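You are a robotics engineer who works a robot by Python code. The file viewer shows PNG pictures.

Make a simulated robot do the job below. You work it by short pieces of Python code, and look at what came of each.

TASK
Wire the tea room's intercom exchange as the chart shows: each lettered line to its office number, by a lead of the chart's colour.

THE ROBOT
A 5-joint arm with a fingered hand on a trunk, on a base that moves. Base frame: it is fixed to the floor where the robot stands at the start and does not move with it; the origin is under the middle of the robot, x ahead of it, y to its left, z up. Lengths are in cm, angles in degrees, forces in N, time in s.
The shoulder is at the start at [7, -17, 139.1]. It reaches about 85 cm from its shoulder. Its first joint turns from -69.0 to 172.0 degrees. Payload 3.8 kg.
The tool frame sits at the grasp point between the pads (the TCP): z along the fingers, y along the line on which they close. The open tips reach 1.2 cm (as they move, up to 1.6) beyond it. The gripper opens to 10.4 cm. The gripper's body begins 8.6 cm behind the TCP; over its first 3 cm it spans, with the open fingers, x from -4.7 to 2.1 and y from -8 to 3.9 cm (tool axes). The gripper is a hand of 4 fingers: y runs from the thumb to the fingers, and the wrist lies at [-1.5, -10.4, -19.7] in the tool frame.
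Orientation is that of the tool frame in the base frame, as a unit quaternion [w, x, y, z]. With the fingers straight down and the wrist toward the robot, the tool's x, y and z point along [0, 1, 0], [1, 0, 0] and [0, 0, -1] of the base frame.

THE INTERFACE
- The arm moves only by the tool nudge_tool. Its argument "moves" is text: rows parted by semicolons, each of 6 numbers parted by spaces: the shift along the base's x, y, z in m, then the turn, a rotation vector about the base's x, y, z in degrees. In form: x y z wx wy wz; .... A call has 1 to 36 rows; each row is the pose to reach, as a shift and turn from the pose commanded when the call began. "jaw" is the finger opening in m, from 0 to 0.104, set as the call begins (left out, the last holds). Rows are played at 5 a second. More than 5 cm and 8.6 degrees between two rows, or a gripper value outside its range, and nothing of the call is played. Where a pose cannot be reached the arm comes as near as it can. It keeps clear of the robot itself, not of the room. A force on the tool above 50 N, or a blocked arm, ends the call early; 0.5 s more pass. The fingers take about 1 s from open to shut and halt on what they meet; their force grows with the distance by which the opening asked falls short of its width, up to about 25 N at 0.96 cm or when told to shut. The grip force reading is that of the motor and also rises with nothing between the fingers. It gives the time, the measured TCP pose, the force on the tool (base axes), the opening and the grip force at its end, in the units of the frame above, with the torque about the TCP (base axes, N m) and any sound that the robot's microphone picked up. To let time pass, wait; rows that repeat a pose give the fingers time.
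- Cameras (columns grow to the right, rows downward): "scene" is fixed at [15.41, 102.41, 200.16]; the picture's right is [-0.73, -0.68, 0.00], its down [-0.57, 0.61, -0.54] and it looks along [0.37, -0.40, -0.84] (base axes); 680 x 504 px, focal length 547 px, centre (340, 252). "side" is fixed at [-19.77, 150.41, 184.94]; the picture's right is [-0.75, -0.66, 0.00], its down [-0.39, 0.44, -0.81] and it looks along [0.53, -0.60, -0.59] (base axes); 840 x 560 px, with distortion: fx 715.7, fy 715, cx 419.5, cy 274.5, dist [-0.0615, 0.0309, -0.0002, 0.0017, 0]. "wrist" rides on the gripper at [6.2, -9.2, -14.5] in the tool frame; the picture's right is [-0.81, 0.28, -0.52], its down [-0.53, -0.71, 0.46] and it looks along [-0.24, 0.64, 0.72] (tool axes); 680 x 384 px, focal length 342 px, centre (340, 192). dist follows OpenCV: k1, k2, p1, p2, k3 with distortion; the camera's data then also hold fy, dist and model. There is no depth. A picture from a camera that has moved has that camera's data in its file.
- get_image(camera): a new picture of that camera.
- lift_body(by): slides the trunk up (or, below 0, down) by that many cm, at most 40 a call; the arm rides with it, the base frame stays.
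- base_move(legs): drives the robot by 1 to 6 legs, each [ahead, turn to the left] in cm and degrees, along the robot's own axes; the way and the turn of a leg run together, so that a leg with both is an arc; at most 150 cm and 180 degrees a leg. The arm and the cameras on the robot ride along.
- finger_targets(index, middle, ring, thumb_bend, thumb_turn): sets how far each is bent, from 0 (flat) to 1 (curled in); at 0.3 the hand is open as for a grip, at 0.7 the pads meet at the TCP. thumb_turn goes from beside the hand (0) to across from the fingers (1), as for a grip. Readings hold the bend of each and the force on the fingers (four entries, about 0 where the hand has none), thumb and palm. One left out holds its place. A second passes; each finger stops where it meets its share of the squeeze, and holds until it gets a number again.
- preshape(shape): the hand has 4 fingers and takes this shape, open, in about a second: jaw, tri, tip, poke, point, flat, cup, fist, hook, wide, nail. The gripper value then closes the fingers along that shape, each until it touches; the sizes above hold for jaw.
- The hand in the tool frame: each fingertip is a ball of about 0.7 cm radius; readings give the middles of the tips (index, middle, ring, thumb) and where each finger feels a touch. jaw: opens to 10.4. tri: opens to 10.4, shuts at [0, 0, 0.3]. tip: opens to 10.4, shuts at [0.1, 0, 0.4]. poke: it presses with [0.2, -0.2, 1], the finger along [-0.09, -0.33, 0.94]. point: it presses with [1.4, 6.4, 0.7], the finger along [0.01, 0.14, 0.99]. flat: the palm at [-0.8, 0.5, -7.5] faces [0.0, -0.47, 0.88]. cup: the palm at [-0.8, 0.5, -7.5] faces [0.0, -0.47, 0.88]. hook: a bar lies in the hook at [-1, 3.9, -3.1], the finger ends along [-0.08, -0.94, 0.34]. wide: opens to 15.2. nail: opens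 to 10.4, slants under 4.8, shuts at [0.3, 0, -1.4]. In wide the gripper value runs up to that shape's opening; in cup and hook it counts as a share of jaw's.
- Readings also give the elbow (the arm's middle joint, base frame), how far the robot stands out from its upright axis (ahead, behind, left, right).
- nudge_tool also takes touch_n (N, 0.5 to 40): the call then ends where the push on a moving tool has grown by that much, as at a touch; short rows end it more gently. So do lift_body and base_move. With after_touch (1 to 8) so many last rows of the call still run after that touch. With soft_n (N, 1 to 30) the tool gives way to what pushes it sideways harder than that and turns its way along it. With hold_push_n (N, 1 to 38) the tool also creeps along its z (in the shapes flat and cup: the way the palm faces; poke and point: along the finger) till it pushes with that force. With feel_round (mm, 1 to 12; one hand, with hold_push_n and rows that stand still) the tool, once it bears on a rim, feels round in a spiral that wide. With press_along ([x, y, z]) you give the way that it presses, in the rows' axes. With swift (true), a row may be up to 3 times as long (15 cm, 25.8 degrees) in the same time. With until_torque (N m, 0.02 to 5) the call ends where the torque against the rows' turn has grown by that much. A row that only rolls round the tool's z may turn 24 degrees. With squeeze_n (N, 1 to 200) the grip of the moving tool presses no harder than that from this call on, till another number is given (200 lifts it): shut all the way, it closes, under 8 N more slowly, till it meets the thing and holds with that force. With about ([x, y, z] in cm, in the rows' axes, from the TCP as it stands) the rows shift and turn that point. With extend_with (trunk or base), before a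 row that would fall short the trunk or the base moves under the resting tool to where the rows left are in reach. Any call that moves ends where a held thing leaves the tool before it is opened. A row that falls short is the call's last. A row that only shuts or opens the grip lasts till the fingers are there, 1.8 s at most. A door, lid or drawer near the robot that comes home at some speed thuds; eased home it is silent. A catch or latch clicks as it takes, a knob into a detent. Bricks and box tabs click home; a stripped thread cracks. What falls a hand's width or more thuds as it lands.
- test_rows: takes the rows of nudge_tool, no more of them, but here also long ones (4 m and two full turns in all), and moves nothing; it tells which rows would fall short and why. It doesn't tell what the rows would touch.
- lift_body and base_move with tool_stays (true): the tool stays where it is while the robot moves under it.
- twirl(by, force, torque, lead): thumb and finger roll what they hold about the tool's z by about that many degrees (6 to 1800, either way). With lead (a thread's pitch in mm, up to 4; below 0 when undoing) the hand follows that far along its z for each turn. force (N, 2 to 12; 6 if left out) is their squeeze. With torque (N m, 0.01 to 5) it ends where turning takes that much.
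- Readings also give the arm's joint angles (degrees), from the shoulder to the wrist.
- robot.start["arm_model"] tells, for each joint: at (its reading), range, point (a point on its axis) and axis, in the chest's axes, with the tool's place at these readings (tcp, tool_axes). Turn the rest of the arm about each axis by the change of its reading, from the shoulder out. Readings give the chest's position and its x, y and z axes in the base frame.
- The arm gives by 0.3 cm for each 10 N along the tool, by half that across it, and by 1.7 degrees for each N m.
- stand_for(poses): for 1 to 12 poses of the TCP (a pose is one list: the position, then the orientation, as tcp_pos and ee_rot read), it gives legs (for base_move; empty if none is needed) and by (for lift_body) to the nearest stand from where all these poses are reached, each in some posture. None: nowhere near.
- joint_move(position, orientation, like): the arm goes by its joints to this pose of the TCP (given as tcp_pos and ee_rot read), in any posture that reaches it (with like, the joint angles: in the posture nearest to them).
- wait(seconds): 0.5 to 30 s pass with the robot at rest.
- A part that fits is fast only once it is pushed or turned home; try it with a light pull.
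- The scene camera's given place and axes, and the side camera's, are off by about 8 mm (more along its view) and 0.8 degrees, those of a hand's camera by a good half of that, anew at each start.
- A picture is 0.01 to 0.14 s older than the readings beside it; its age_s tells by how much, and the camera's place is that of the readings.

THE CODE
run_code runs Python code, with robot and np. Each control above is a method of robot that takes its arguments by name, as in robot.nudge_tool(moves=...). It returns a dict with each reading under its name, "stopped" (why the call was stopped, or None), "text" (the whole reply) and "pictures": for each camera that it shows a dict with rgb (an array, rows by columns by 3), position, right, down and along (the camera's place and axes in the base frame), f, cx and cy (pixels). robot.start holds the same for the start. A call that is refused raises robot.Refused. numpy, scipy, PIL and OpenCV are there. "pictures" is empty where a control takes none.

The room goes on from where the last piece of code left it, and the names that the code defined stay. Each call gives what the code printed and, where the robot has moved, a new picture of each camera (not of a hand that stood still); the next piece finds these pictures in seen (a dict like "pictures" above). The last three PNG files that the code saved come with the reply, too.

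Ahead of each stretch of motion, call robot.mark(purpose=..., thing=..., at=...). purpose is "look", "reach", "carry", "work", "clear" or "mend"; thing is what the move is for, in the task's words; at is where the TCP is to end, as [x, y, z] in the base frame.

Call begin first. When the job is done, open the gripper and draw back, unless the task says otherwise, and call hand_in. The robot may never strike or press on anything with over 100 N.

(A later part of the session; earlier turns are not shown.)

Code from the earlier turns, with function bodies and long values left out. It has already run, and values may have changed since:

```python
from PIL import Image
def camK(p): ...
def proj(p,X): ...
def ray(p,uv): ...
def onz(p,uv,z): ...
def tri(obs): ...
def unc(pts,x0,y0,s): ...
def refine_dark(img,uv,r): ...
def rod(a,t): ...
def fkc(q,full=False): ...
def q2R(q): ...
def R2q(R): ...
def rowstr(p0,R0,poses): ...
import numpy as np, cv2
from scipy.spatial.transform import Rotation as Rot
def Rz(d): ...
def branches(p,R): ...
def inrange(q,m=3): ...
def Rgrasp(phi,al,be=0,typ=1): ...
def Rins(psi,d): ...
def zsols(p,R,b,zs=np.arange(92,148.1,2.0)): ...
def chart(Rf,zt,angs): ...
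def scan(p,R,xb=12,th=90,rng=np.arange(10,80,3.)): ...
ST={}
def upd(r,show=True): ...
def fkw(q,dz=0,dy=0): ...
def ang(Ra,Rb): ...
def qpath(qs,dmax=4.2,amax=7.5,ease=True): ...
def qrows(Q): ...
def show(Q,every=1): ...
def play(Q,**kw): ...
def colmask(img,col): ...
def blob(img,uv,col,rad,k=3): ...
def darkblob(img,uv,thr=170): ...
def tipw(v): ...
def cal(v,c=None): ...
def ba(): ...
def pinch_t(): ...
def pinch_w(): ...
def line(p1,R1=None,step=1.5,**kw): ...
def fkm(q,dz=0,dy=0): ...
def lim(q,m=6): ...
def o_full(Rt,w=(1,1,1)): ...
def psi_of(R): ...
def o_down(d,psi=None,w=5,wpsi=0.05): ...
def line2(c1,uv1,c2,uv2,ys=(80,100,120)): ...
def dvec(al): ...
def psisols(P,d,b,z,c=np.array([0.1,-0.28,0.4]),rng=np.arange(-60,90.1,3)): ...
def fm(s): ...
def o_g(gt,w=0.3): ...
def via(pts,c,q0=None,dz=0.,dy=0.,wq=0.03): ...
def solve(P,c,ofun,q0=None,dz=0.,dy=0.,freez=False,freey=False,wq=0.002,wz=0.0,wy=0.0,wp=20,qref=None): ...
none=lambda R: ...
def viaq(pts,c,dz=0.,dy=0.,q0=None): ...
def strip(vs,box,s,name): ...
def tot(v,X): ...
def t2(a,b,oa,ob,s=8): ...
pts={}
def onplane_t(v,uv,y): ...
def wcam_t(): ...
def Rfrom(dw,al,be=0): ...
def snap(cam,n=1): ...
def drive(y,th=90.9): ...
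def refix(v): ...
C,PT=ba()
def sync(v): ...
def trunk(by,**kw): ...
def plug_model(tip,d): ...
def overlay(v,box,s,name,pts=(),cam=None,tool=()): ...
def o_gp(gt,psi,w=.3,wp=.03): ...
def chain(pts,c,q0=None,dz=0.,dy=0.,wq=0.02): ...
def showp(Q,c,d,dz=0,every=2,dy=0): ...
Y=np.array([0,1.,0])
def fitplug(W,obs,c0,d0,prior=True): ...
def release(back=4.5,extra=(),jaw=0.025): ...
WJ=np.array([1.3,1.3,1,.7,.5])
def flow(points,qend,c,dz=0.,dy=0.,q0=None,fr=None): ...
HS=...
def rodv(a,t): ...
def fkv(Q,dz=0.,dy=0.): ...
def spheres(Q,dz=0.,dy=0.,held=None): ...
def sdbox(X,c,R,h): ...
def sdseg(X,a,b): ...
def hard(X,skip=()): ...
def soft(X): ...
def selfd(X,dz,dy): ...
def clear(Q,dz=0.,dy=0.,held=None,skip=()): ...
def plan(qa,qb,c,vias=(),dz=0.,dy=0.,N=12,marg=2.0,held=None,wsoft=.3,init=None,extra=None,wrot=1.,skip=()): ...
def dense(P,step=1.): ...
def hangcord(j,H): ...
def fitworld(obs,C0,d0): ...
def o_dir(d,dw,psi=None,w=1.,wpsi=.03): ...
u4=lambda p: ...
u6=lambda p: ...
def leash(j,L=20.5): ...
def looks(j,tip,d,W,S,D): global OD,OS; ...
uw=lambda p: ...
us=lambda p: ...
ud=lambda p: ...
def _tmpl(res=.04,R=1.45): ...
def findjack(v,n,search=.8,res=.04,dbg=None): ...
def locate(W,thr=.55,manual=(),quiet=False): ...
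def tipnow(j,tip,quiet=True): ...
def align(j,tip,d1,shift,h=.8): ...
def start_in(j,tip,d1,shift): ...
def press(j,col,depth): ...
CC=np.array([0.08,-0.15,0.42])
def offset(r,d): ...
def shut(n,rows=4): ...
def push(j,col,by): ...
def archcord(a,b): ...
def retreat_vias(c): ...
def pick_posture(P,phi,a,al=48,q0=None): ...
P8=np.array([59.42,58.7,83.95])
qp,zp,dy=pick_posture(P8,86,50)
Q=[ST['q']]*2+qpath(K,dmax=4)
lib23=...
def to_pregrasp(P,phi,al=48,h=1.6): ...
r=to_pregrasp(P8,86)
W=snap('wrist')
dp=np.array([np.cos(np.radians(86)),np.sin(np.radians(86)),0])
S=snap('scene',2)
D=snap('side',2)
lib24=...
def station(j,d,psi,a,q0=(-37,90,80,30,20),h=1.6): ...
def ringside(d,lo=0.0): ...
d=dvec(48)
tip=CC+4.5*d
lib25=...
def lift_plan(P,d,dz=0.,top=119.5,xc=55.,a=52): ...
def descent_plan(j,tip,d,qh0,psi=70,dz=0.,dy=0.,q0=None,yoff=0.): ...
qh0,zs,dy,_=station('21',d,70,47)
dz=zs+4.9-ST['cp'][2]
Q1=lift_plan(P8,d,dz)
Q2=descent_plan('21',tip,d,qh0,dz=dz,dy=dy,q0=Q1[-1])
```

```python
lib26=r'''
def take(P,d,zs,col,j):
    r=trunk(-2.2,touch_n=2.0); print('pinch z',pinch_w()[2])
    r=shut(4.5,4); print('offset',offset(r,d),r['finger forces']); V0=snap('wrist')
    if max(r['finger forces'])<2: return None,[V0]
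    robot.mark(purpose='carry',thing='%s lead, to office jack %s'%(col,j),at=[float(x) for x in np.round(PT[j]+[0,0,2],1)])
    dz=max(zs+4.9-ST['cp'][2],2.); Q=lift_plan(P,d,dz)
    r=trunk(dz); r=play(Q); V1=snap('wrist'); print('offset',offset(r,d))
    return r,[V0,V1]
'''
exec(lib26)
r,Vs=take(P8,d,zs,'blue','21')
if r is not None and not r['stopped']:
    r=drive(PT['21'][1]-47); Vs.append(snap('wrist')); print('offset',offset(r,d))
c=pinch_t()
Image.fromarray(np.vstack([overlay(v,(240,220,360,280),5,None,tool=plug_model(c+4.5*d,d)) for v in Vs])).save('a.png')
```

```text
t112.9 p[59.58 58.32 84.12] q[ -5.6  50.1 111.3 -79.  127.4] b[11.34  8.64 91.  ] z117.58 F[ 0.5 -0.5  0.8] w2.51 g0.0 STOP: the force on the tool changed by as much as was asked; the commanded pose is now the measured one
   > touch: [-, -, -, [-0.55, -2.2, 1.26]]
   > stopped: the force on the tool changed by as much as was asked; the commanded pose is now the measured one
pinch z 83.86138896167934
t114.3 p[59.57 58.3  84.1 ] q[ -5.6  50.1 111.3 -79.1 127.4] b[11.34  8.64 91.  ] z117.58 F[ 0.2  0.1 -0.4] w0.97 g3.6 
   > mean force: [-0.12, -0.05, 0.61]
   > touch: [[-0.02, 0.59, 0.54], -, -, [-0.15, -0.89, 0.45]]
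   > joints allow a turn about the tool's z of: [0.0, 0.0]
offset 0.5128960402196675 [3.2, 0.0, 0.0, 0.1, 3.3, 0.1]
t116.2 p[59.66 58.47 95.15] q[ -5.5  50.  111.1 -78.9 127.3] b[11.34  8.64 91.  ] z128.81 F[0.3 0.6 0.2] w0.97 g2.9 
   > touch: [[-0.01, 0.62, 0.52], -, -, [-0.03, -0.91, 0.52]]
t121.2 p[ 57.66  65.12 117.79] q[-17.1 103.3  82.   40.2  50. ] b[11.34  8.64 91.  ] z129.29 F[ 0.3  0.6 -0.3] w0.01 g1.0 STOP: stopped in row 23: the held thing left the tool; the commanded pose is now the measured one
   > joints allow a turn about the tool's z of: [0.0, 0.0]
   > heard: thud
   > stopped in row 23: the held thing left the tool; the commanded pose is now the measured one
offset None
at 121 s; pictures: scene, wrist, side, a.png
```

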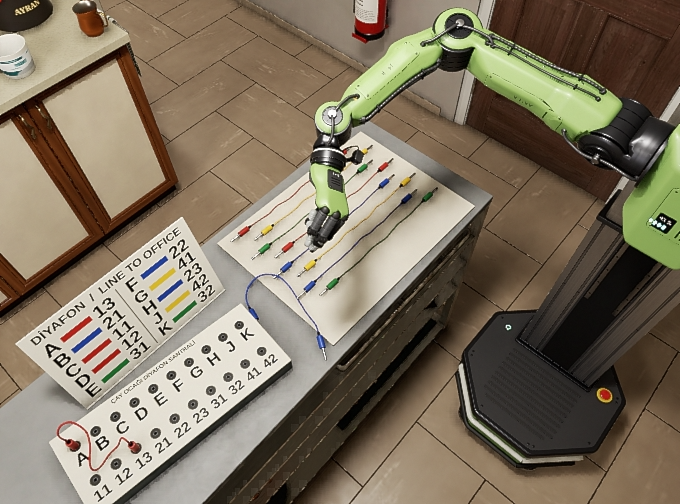

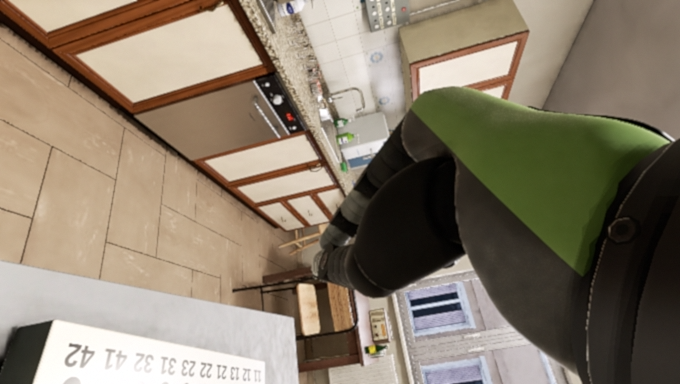

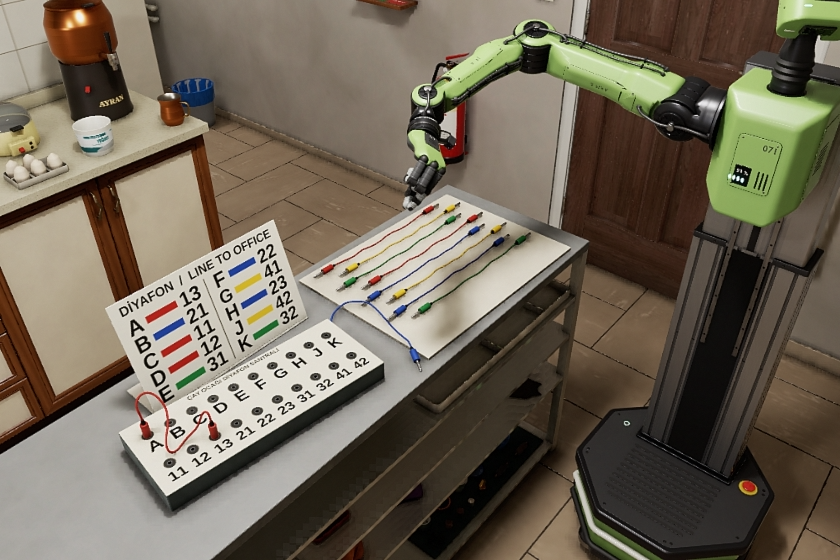

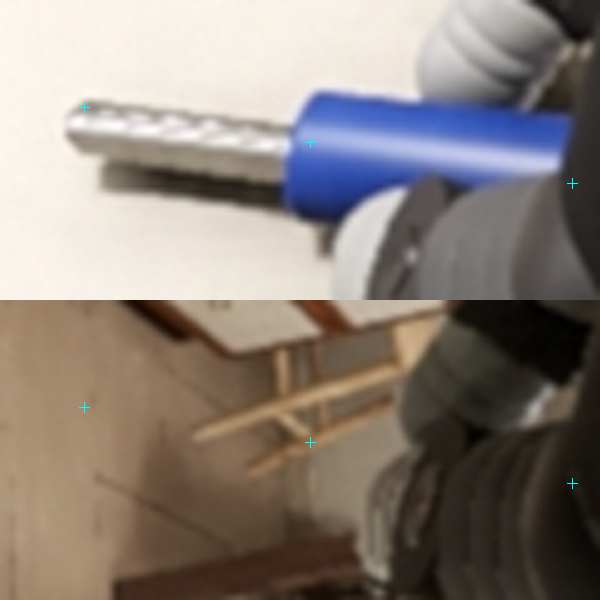

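```python
robot.mark(purpose='mend',thing='fallen blue lead',at=[55,70,84.2])
r=upd(robot.preshape(shape='nail')); print(ST['tips'],r['bend'])
r=upd(robot.nudge_tool(moves='0 0 0 0 0 0',jaw=0.024,squeeze_n=5)); print(ST['tips'],r['bend'])
W=snap('wrist'); S=snap('scene',2); D=snap('side',2)
Image.fromarray(np.hstack([overlay(S,(235,260,345,370),6,None),overlay(D,(320,275,430,385),6,None)])).save('a.png')
Image.fromarray(np.hstack([overlay(S,(290,185,370,265),7,None),overlay(D,(385,140,465,220),7,None)])).save('b.png')
```

```text
t122.1 p[ 57.62  65.   117.7 ] q[-17.  103.4  81.9  40.1  50.1] b[11.34  8.64 91.  ] z129.17 F[ 0.1 -0.6  0.8] w9.60 g0.1 
[[-0.03  5.36  0.4 ]
 [-0.81 -0.4  -4.73]
 [-2.56 -0.74 -5.54]
 [ 0.12 -5.77  0.2 ]] [0.33, 0.93, 0.95, 0.33, 0.97]
t124.2 p[ 57.62  65.   117.69] q[-17.  103.4  81.9  40.1  50.1] b[11.34  8.64 91.  ] z129.17 F[-0.1  0.5  0.1] w2.42 g0.1 
   > mean force: [-0.05, 0.03, 0.12]
   > joints allow a turn about the tool's z of: [0.0, 0.0]
[[ 0.28  1.79 -1.48]
 [-0.9  -0.37 -4.9 ]
 [-2.48 -0.73 -5.73]
 [ 0.2  -2.16 -1.41]] [0.72, 0.94, 0.96, 0.5, 1.0]
at 124 s; pictures: scene, wrist, side, a.png, b.png
```

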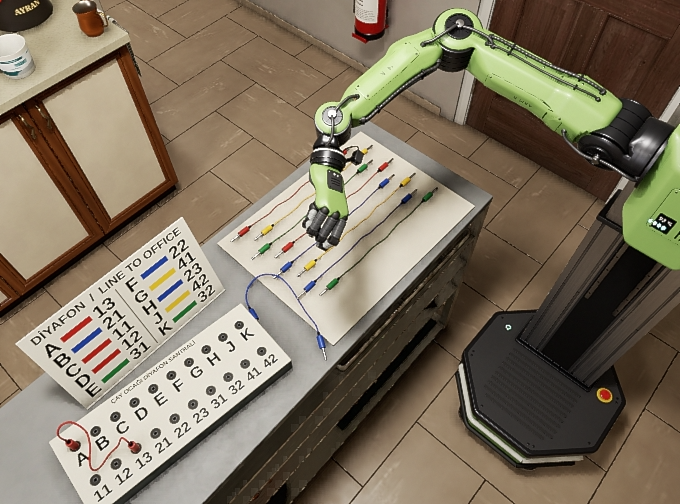

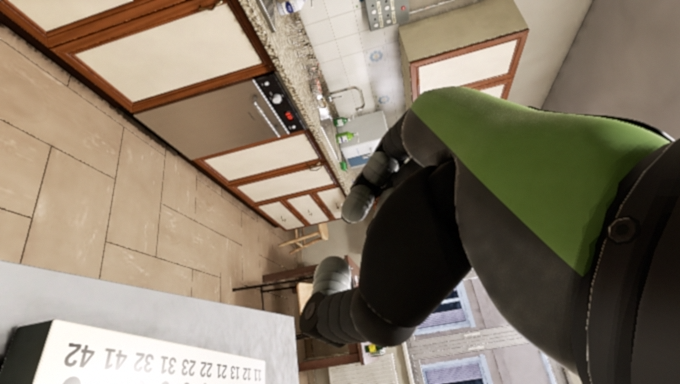

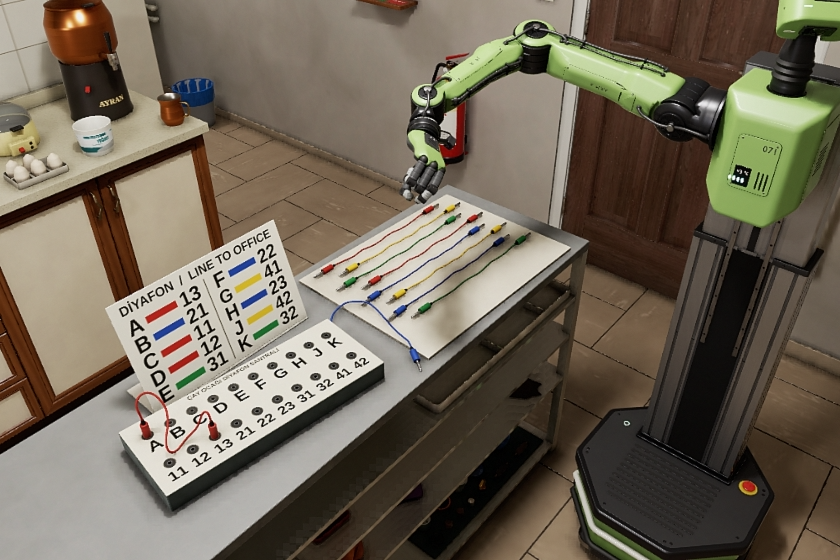

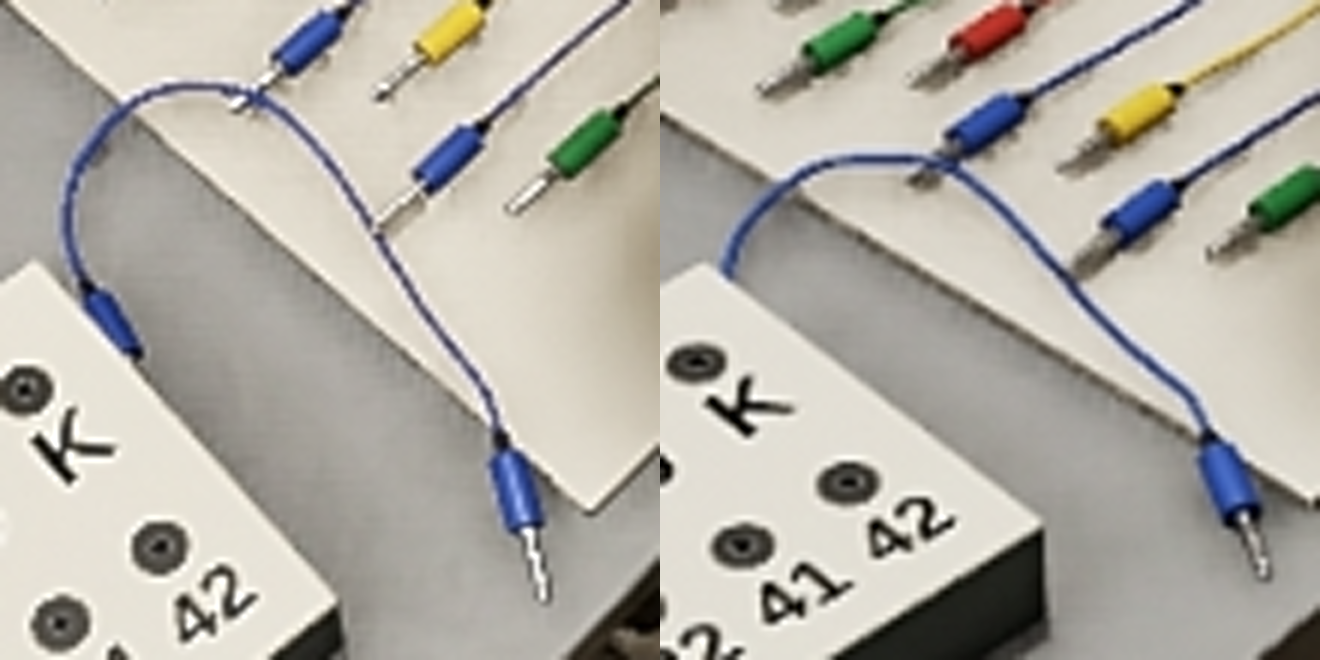

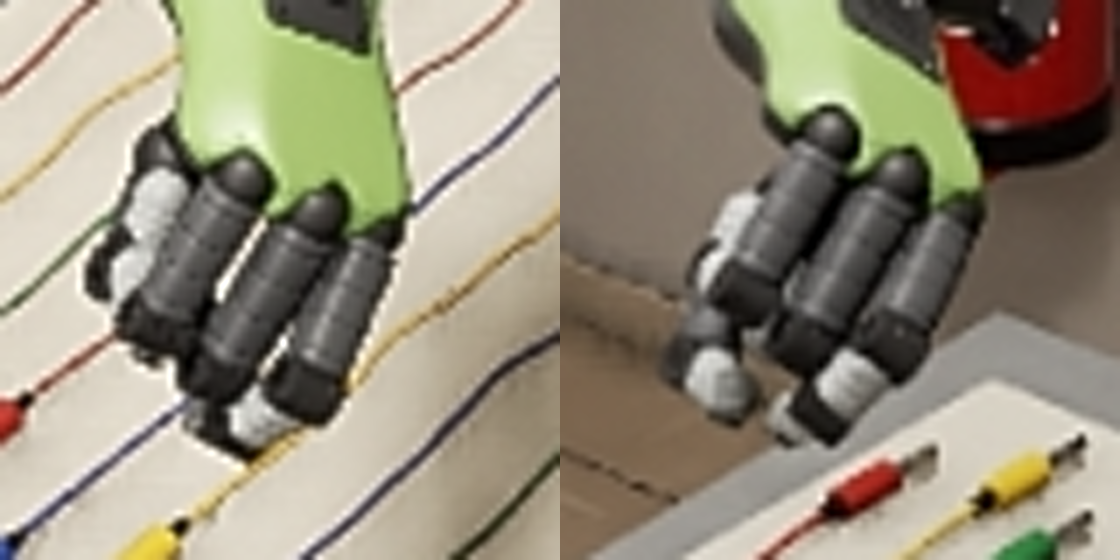

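```python
cS,cD=cal(S),cal(D); sync(W)
for n,a,b in [('ringPIP',(150,325),(745,295)),('midPIP',(215,375),(815,340)),('idxPIP',(305,390),(895,345)),('idxDIP',(238,438),(822,415)),('ringMCP',(243,178),(832,128)),('midMCP',(320,207),(900,172)),('idxMCP',(378,238),(958,213))]:
    X,e=tri([(cS,unc([a],290,185,7)[0]),(cD,unc([(b[0]-560,b[1])],385,140,7)[0])]); print(n,tot(W,X),np.round(e,1))
for n,a,b in [('tip',(545,602),(1266,580)),('c',(516,489),(1228,478)),('rel',(499,432),(1205,428))]:
    X,e=tri([(cS,unc([a],235,260,6)[0]),(cD,unc([(b[0]-660,b[1])],320,275,6)[0])]); print(n,X,np.round(e,1)); pts['b_'+n]=X
print(onz(cS,unc([(115,320),(85,285)],235,260,6),83.3))
G=dict(W); G['rgb']=np.clip((W['rgb']/255.)**.6*255,0,255).astype(np.uint8)
overlay(G,(280,130,440,360),5,'a.png',tool=[ST['tips'][0],ST['tips'][3],ST['tips'][0]+[0,0,.7],ST['tips'][3]+[0,0,.7],ST['tips'][3]+[0,-2,0],ST['tips'][3]+[0,-2,-1]])
```

```text
ringPIP [-2.98  2.29 -3.5 ] [0.5 0.5]
midPIP [-1.3   3.54 -3.24] [1. 1.]
idxPIP [ 0.25  4.87 -4.07] [0.5 0.5]
idxDIP [ 0.1   3.5  -1.74] [0. 0.]
ringMCP [-3.45  3.32 -8.24] [0.3 0.3]
midMCP [-1.16  3.45 -8.22] [0. 0.]
idxMCP [ 0.69  3.74 -8.05] [0.3 0.3]
tip [51.11 69.55 82.52] [0. 0.]
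c [54.87 67.23 83.41] [0.1 0.1]
rel [56.91 66.09 83.78] [0.3 0.3]
[[71.64 72.74 83.3 ]
 [73.69 72.5  83.3 ]]
at 124 s; pictures: a.png
```

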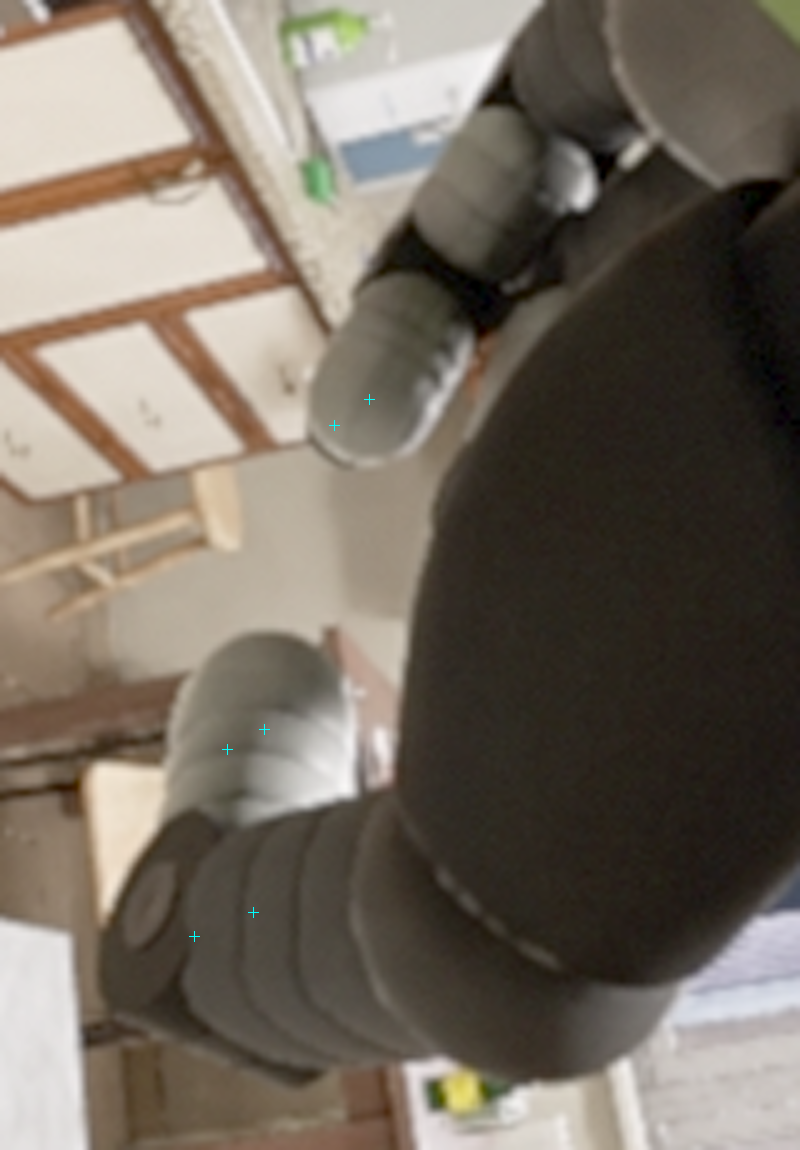

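```python
HS[7:11]=[[-1.2,1.6,-3.0,.85],[-2.8,1.2,-3.7,.85],[-3.0,2.6,-3.6,.9],[-2.5,-.7,-5.5,.8]]
B=pts['b_c'].copy(); bd=pts['b_tip']-pts['b_rel']; bd/=np.linalg.norm(bd); print(B,bd,np.degrees(np.arctan2(bd[1],bd[0])))
for be in (7,-7):
    R=Rfrom(bd,50,be); print(be,'y axis',R[:,1])
R=Rfrom(bd,50,7 if Rfrom(bd,50,7)[2,1]<0 else -7)
print(' | '.join(scan(B-R@CC,R,xb=11.1,th=91,rng=np.arange(26,60,3.))))
```

```text
[54.87 67.23 83.41] [-0.84  0.5  -0.18] 149.17556847949277
7 y axis [0.49 0.86 0.12]
-7 y axis [ 0.53  0.84 -0.12]
a26 z137 [-51, 60, 90, 4, 106] | a29 z135 [-51, 65, 93, 0, 111] | a32 z133 [-51, 71, 95, -3, 116] | a35 z130 [-50, 77, 97, -5, 123] | a38 z128 [-50, 83, 99, -6, 129] | a41 z125 [-50, 90, 99, -6, 135] | a44 z123 [-49, 96, 98, -6, 142] | a47 z120 [-49, 103, 97, -4, 149] | a50 z118 [-49, 109, 95, -2, 155] | a53 z115 [-49, 115, 92, 1, 161] | a56 z112 [-48, 121, 88, 5, 166]
at 124 s; pictures: none, as the robot has not moved
```

```python
robot.mark(purpose='mend',thing='fallen blue lead, its plug at the mat edge',at=[54.8,67.3,83.8])
r=upd(robot.preshape(shape='tip')); r=drive(23.2)
q,dz,_,cost=solve(B+bd*.2,CC,o_full(R),q0=[-49,96,98,-6,142],dz=-6,freez=True); print(q,dz,cost)
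K=plan(ST['q'],q,CC,N=8); Q=qpath(K,dmax=4); print(len(Q),clear(Q))
r=play(Q,jaw=0.023,squeeze_n=5); W=snap('wrist'); sync(W); S=snap('scene'); D=snap('side')
overlay(W,(190,210,390,350),5,'a.png',pts=plug_model(B+4.35*bd,bd))
```

```text
t125.1 p[ 57.62  65.   117.69] q[-17.1 103.4  81.9  40.1  50.1] b[11.34  8.64 91.  ] z129.17 F[ 0.2  0.3 -0.4] w9.87 g0.0 
t126.9 p[ 57.46  79.75 117.73] q[-17.1 103.4  81.8  40.2  50.1] b[11.03 23.35 91.2 ] z129.18 F[0.3 0.3 0.5] w10.23 g0.1 
[-49.49  96.75  99.09  -6.47 142.37] -6.448158407235121 4.669802709214773e-06
17 (5.58, 14, 0, 33.8)
t130.6 p[55.05 67.11 89.99] q[-49.5  96.5  99.   -6.3 142.2] b[11.03 23.35 91.2 ] z129.26 F[ 0.3 -0.1  0.1] w2.31 g0.0 
   > joints allow a turn about the tool's z of: [0.0, 0.0]
at 131 s; pictures: scene, wrist, side, a.png
```

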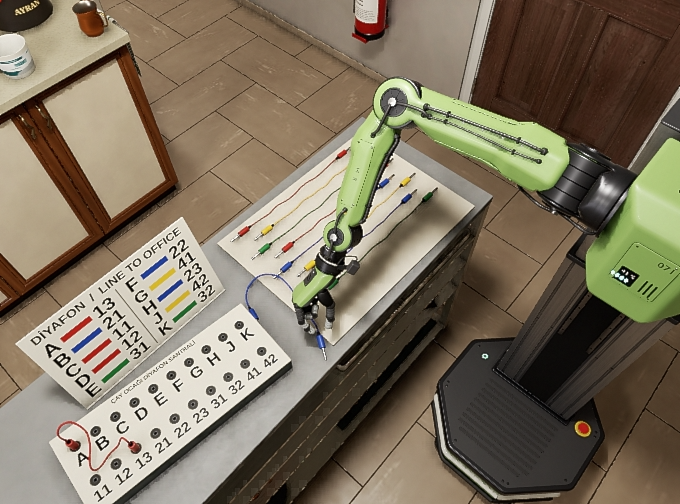

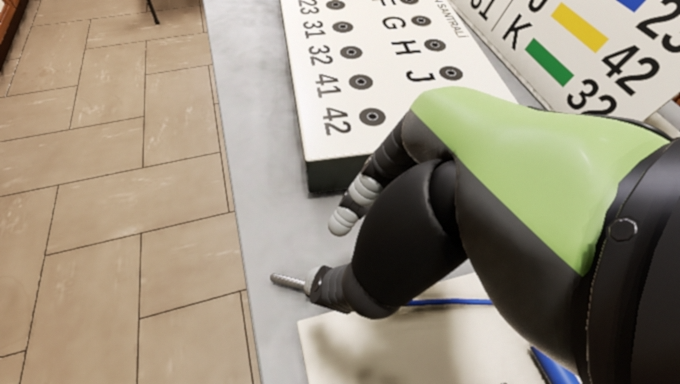

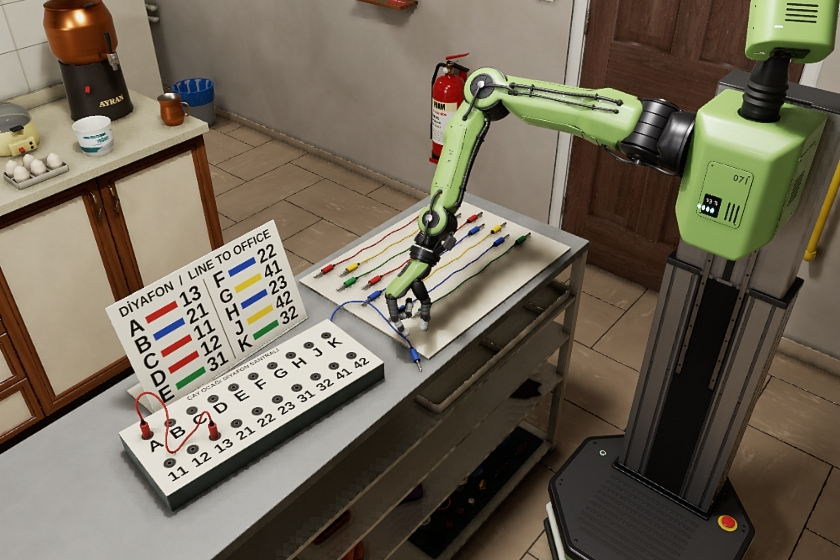

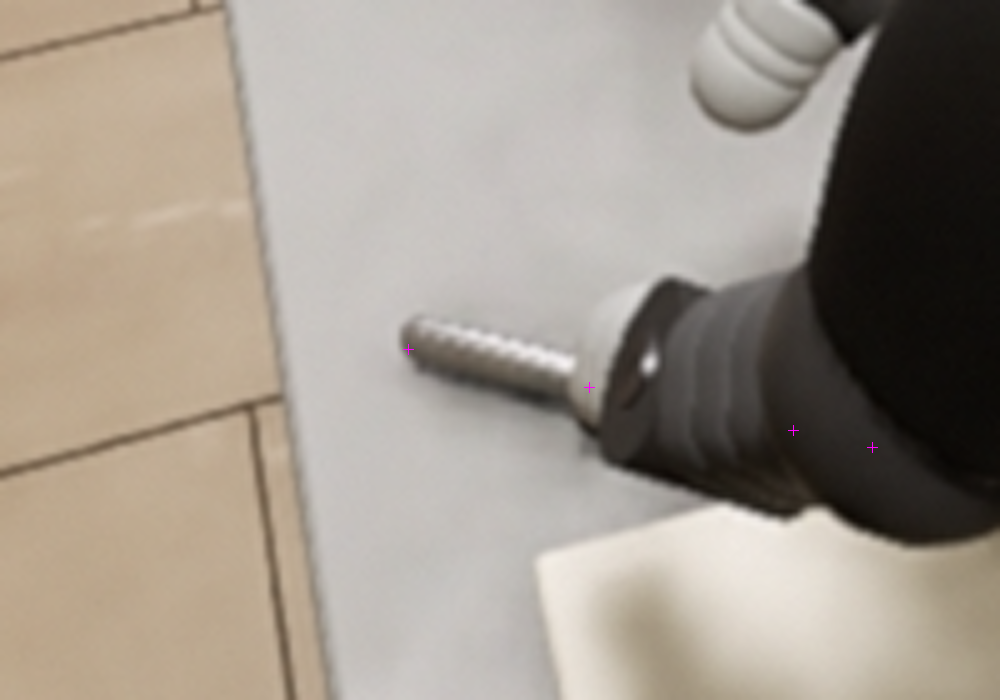

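```python
d=dvec(50)
r=trunk(84.6-(ST['p']+ST['R']@CC)[2]); r=trunk(83.25-(ST['p']+ST['R']@CC)[2],touch_n=2.5)
W=snap('wrist'); sync(W); print(ST['p']+ST['R']@CC, ST['tips'][[0,3]])
overlay(W,(230,190,400,320),5,'a.png',tool=plug_model(CC+4.15*d,d),pts=plug_model(B+4.35*bd,bd))
```

```text
t131.7 p[55.04 67.23 84.78] q[-49.5  96.8  98.9  -6.1 142.3] b[11.03 23.35 91.2 ] z123.73 F[-0.6  0.3 -0.7] w2.31 g0.0 
t133.1 p[55.28 67.19 83.97] q[-49.6  96.9  98.7  -5.9 142.4] b[11.03 23.35 91.2 ] z122.88 F[ 0.  -1.9  0. ] w2.29 g0.0 STOP: the force on the tool changed by as much as was asked; the commanded pose is now the measured one
   > touch: [-, -, -, [-0.53, -2.05, 1.19]]
   > stopped: the force on the tool changed by as much as was asked; the commanded pose is now the measured one
[55.02 67.24 83.53] [[ 0.03  1.79  0.43]
 [ 0.   -2.    0.25]]
at 133 s; pictures: scene, wrist, side, a.png
```

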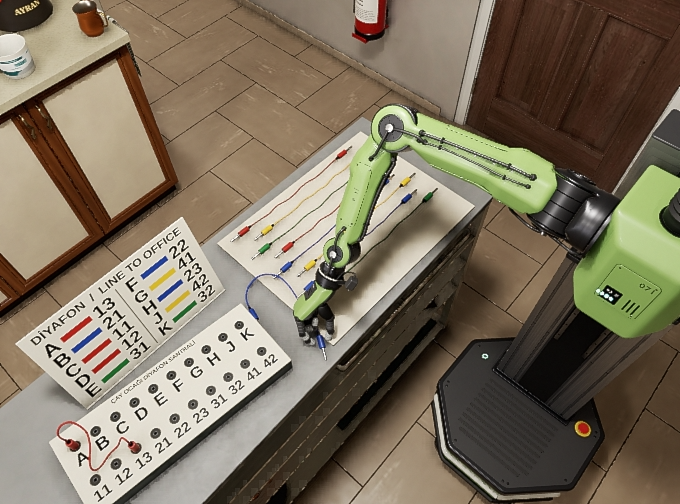

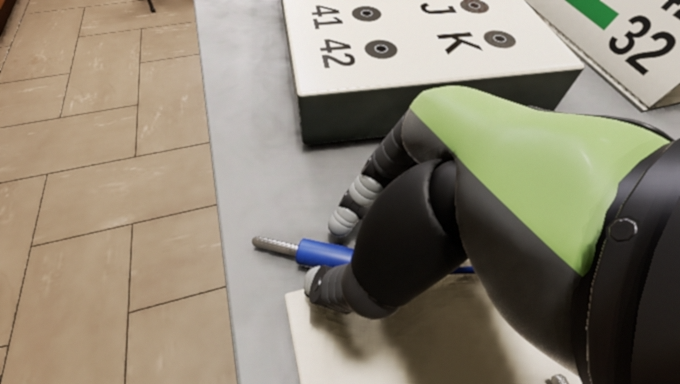

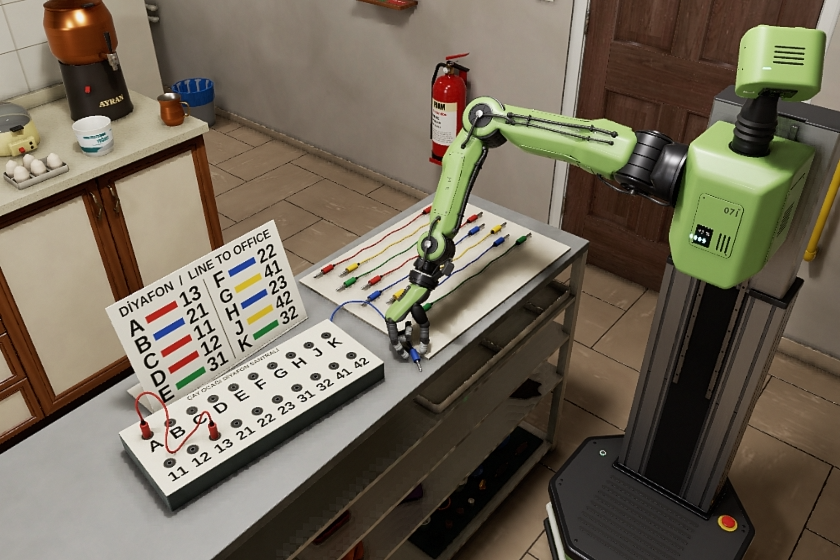

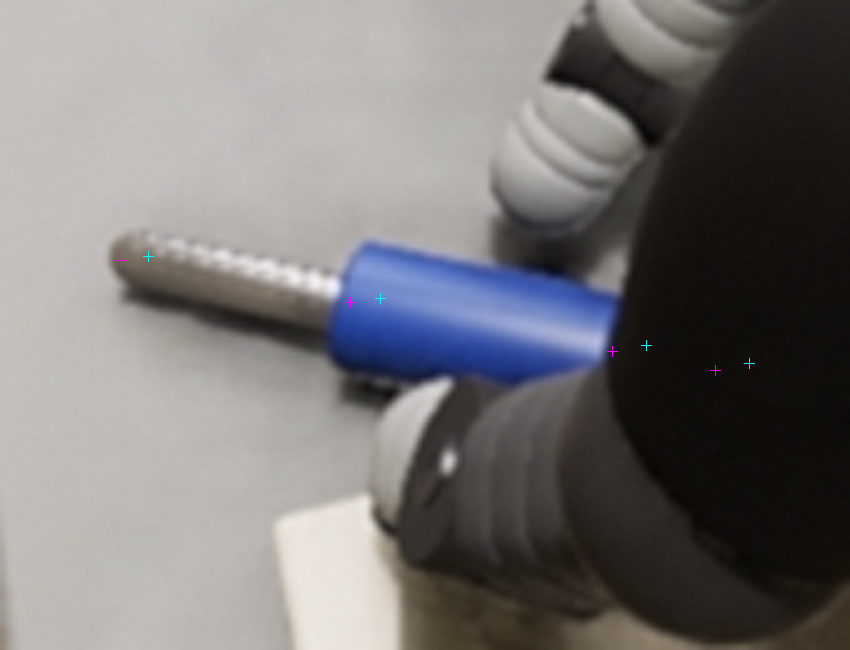

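```python
lib27=r'''
def img_offset(v,col,c,d,dbg=False):
    """offset of the body's axis outside the pinch line (cm), from the body's upper and lower edge near its front"""
    ct=wcam_t(); g=np.array([-d[2],0,d[0]]); g/=np.linalg.norm(g); m=colmask(v['rgb'],col)
    xs=np.nonzero((m[225:285,270:330]>.5).sum(0)>12)[0]
    if len(xs)==0: return None
    x0=xs[0]+270; out=[]
    x=x0+5; ys=np.nonzero(m[220:290,x]>.5)[0]+220; top=ys.min()-.5
    x2=x0+12; ys2=np.nonzero(m[220:290,x2]>.5)[0]+220
    mid=(ys.min()+ys.max())/2
    o=ct['position']; r=ray(ct,[x,mid])[0]; P=o+r*(c[1]-o[1])/r[1]
    return round(float((P-c)@g),2),'front %.2f'%((P-c)@d),'dia px',int(ys.max()-ys.min()+1)
def shift_by(dv,w=(.5,.5,.5),**kw):
    q,_,_,cost=solve(ST['p']+ST['R']@CC+np.array(dv,float),CC,o_full(ST['R'],w)); p,Rq=fkm(q)
    return play(qpath([ST['q'],q],dmax=.8,amax=3),**kw)
'''
exec(lib27)
r=shift_by(bd*[1,1,0]*.45+ST['R'][:,1]*[1,1,0]*.25+[0,0,.05]); r=trunk(-.6,touch_n=2.5); print(ST['p']+ST['R']@CC)
r=shut(5.5,4); c=pinch_t(); W=snap('wrist'); print('offset',offset(r,d),img_offset(W,'blue',c,d),r['finger forces'],ST['tips'][[0,3]])
overlay(W,(230,190,400,320),5,'a.png',tool=plug_model(c+4.3*d,d))
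```

```text
t133.6 p[54.8  67.74 83.96] q[-51.5 100.9  99.7  -8.3 146.6] b[11.03 23.35 91.2 ] z122.92 F[0.2 0.1 0. ] w2.27 g0.1 
   > joints allow a turn about the tool's z of: [0.0, 0.0]
t134.6 p[54.92 67.67 83.81] q[-51.5 101.1  99.5  -8.  146.8] b[11.03 23.35 91.2 ] z122.66 F[-0.2 -0.5 -0.4] w2.31 g0.0 STOP: the force on the tool changed by as much as was asked; the commanded pose is now the measured one
   > touch: [-, -, -, [-0.47, -2.12, 1.15]]
   > stopped: the force on the tool changed by as much as was asked; the commanded pose is now the measured one
[54.59 67.65 83.5 ]
t136.5 p[54.9  67.66 83.86] q[-51.4 101.   99.6  -8.1 146.7] b[11.03 23.35 91.2 ] z122.66 F[ 0.6 -0.3  3. ] w0.35 g4.8 
   > mean force: [0.17, -0.14, 1.63]
   > touch: [[0.01, 0.36, 0.7], -, -, [-0.03, -0.64, 0.58]]
   > joints allow a turn about the tool's z of: [0.0, 0.0]
offset 0.7274822973179597 (0.12, 'front 1.04', 'dia px', 17) [4.3, 0.1, 0.0, 0.1, 5.2, 0.0] [[ 0.14  0.7   0.43]
 [ 0.08 -1.2   0.26]]
at 136 s; pictures: scene, wrist, side, a.png
```

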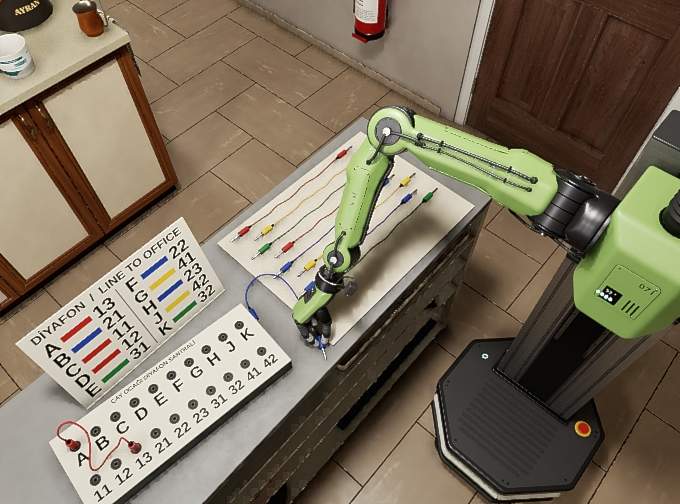

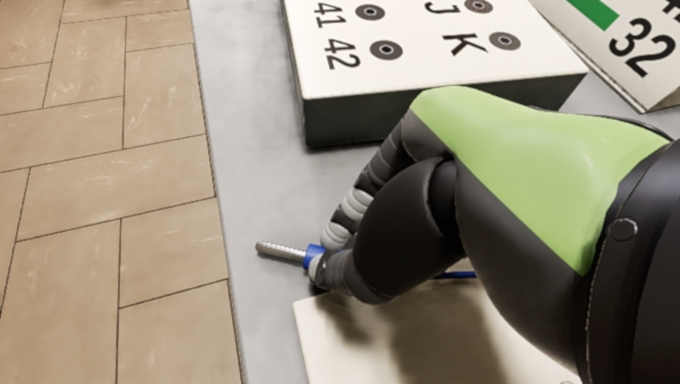

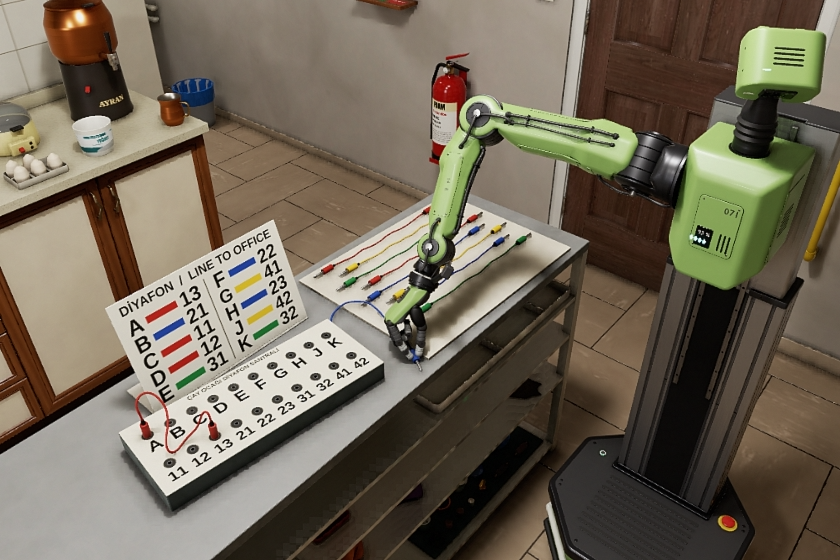

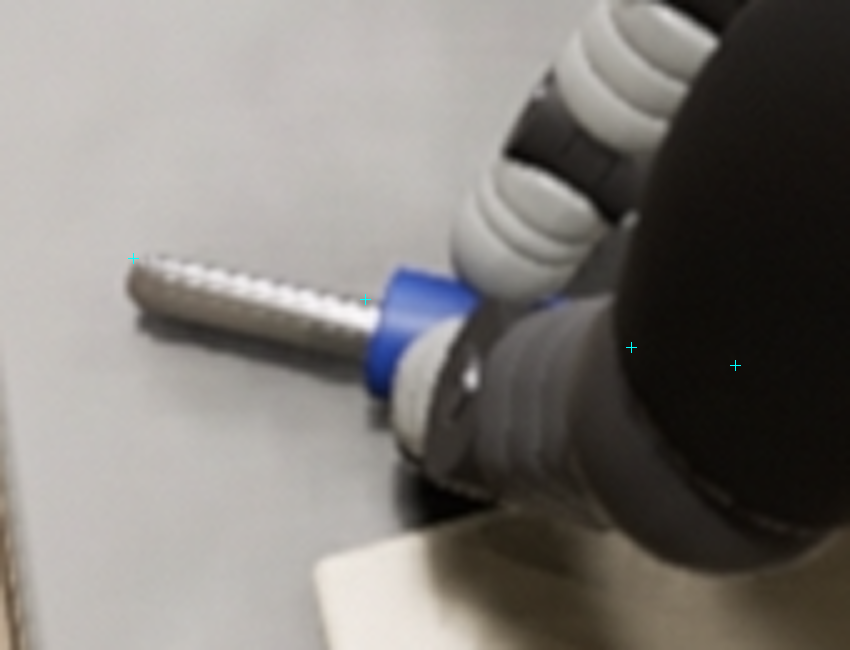

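```python
r=upd(robot.nudge_tool(moves='0 0 0 0 0 0',jaw=0.023)); W=snap('wrist',2); sync(W); S=snap('scene',2); D=snap('side',2)
a=overlay(W,(230,200,400,320),6,None,tool=plug_model(CC+4.3*d,d))
b=np.hstack([overlay(S,(302,322,342,366),12,None),overlay(D,(395,334,440,378),12,None)])
Image.fromarray(np.vstack([a,b])).save('a.png')
print(W['tp']+W['tR']@np.array([-0.47,-2.12,1.15]))
```

```text
t138.2 p[54.88 67.65 83.82] q[-51.5 101.   99.6  -8.1 146.7] b[11.03 23.35 91.2 ] z122.66 F[-0.9 -0.3  0.5] w2.37 g0.1 
   > mean force: [0.08, 0.1, 1.68]
   > touch: [-, -, -, [-0.5, -2.26, 1.21]]
   > joints allow a turn about the tool's z of: [0.0, 0.0]
[53.69 65.75 82.78]
at 138 s; pictures: scene, wrist, side, a.png
```

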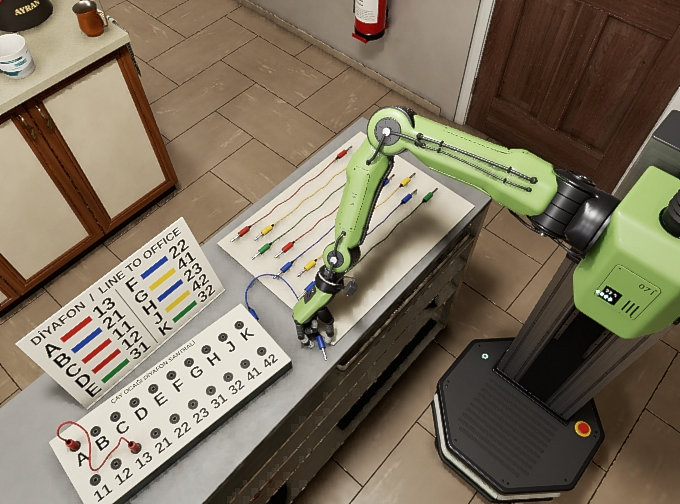

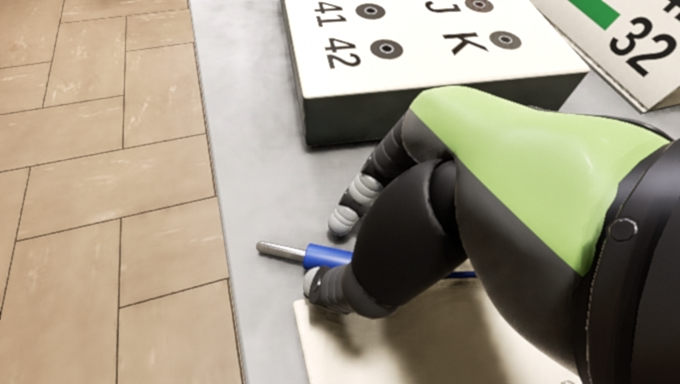

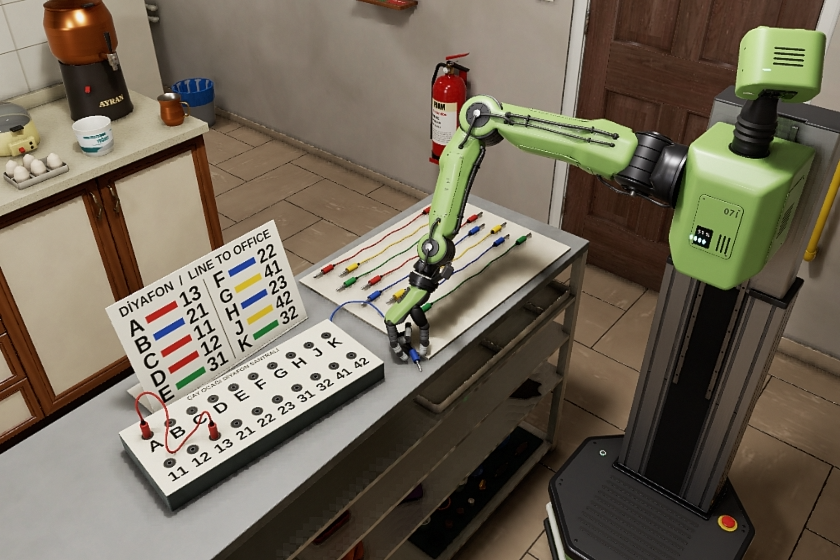

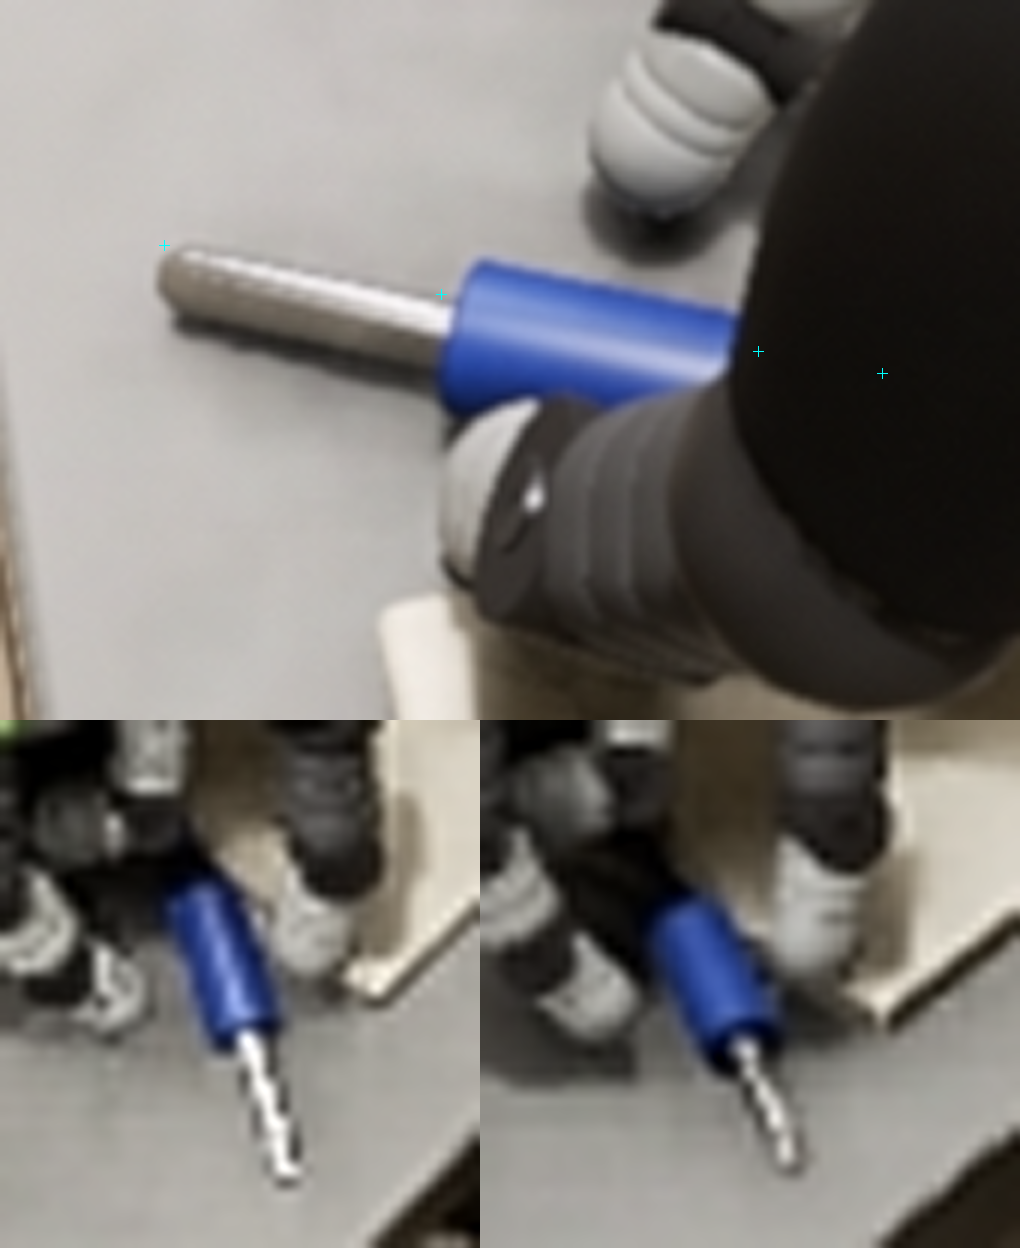

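```python
V=locate(W)
w_=lambda p:unc([p],230,200,6)[0]; s_=lambda p:unc([(p[0],p[1]-720)],302,322,12)[0]; d_=lambda p:unc([(p[0]-480,p[1]-720)],395,334,12)[0]
B2,bd2=fitworld([(V,0,w_((157,276)),.8),(V,2.85,w_((465,336)),1.),(S,0,s_((291,1183)),.4),(S,2.85,s_((248,1030)),.5),(S,None,s_((205,915)),.4),(D,0,d_((793,1173)),.4),(D,2.85,d_((745,1045)),.4),(D,None,d_((685,920)),.4)],B,bd)
print('tool',tot(V,B2),V['tR'].T@bd2,'tip z',B2[2]+4.35*bd2[2])
for k in (0,3): print(V['tp']+V['tR']@ST['tips'][k])
print(V['tp']+V['tR']@np.array([-0.5,-2.2,1.18]))
```

```text
K 0.68 [-0.08 -0.13]; 42 0.64 [-0.03 -0.14]; 
shift [-0.01  0.05  0.05  0.03 -0.04 -0.  ] res [ 0.1 -0.  -0.1 -0.1]
centre [54.84 67.34 83.07] dir [-0.87  0.49 -0.11] sd [0.03 0.04 0.12 0.25 0.15 0.06] res [ 1.7  0.1 -1.7 -0.7  0.  -1.  -0.1  1.5  0.7  1.  -0.9 -0.3  0.8 -0.   0.1  0.2  0.1]
tool [-0.35 -0.25  0.65] [ 0.83 -0.05  0.56] tip z 82.58109503332878
[55.84 69.32 83.16]
[53.82 65.98 83.83]
[53.65 65.72 82.8 ]
at 138 s; pictures: none, as the robot has not moved
```

```python
sync(W); hdg=np.degrees(np.arctan2(bd2[1],bd2[0])); R=Rgrasp(hdg,57)
side_=np.array([np.cos(np.radians(hdg-90)),np.sin(np.radians(hdg-90)),0])
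P=B2-V['shift']+side_*1.15; P[2]=83.75
q,dz,_,cost=solve(P,CC,o_full(R,(.5,.5,.5))); print(q-ST['q'],cost)
r=play(qpath([ST['q'],q],dmax=.6,amax=3)); r=trunk(-.9,touch_n=3); print(ST['p']+ST['R']@CC)
d=dvec(57); r=shut(3,3); c=pinch_t(); W=snap('wrist'); sync(W); print('offset',offset(r,d),r['finger forces'],ST['tips'][[0,3]])
overlay(W,(230,190,400,320),5,'a.png',tool=plug_model(c+4.35*d,d))
```

```text
[ 0.62  0.38  0.49 -2.95 -1.89] 12.95916873386541
t139.2 p[55.62 68.38 84.22] q[-51.  101.5 100.3 -11.6 145.1] b[11.03 23.35 91.2 ] z122.72 F[-0.1 -0.7  0.1] w2.31 g0.1 
   > joints allow a turn about the tool's z of: [0.0, 0.0]
t140.7 p[55.67 68.47 83.57] q[-50.9 101.4 100.1 -11.4 144.9] b[11.03 23.35 91.2 ] z121.87 F[0.  0.4 2.2] w2.26 g0.0 STOP: the force on the tool changed by as much as was asked; the commanded pose is now the measured one
   > touch: [[-0.48, 1.98, 1.1], -, -, -]
   > stopped: the force on the tool changed by as much as was asked; the commanded pose is now the measured one
[55.36 68.46 83.24]
t142.0 p[55.7  68.43 83.54] q[-51.  101.4 100.1 -11.4 145. ] b[11.03 23.35 91.2 ] z121.87 F[1.  0.  1.3] w0.73 g2.8 
   > mean force: [-0.02, -0.05, 0.73]
   > touch: [[0.02, 0.68, 0.65], -, -, [-0.04, -0.85, 0.48]]
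   > joints allow a turn about the tool's z of: [0.0, 0.0]
offset 0.5700030498836256 [3.6, 0.0, 0.1, 0.0, 3.4, 0.1] [[ 0.16  1.29  0.43]
 [ 0.03 -1.49  0.27]]
at 142 s; pictures: scene, wrist, side, a.png
```

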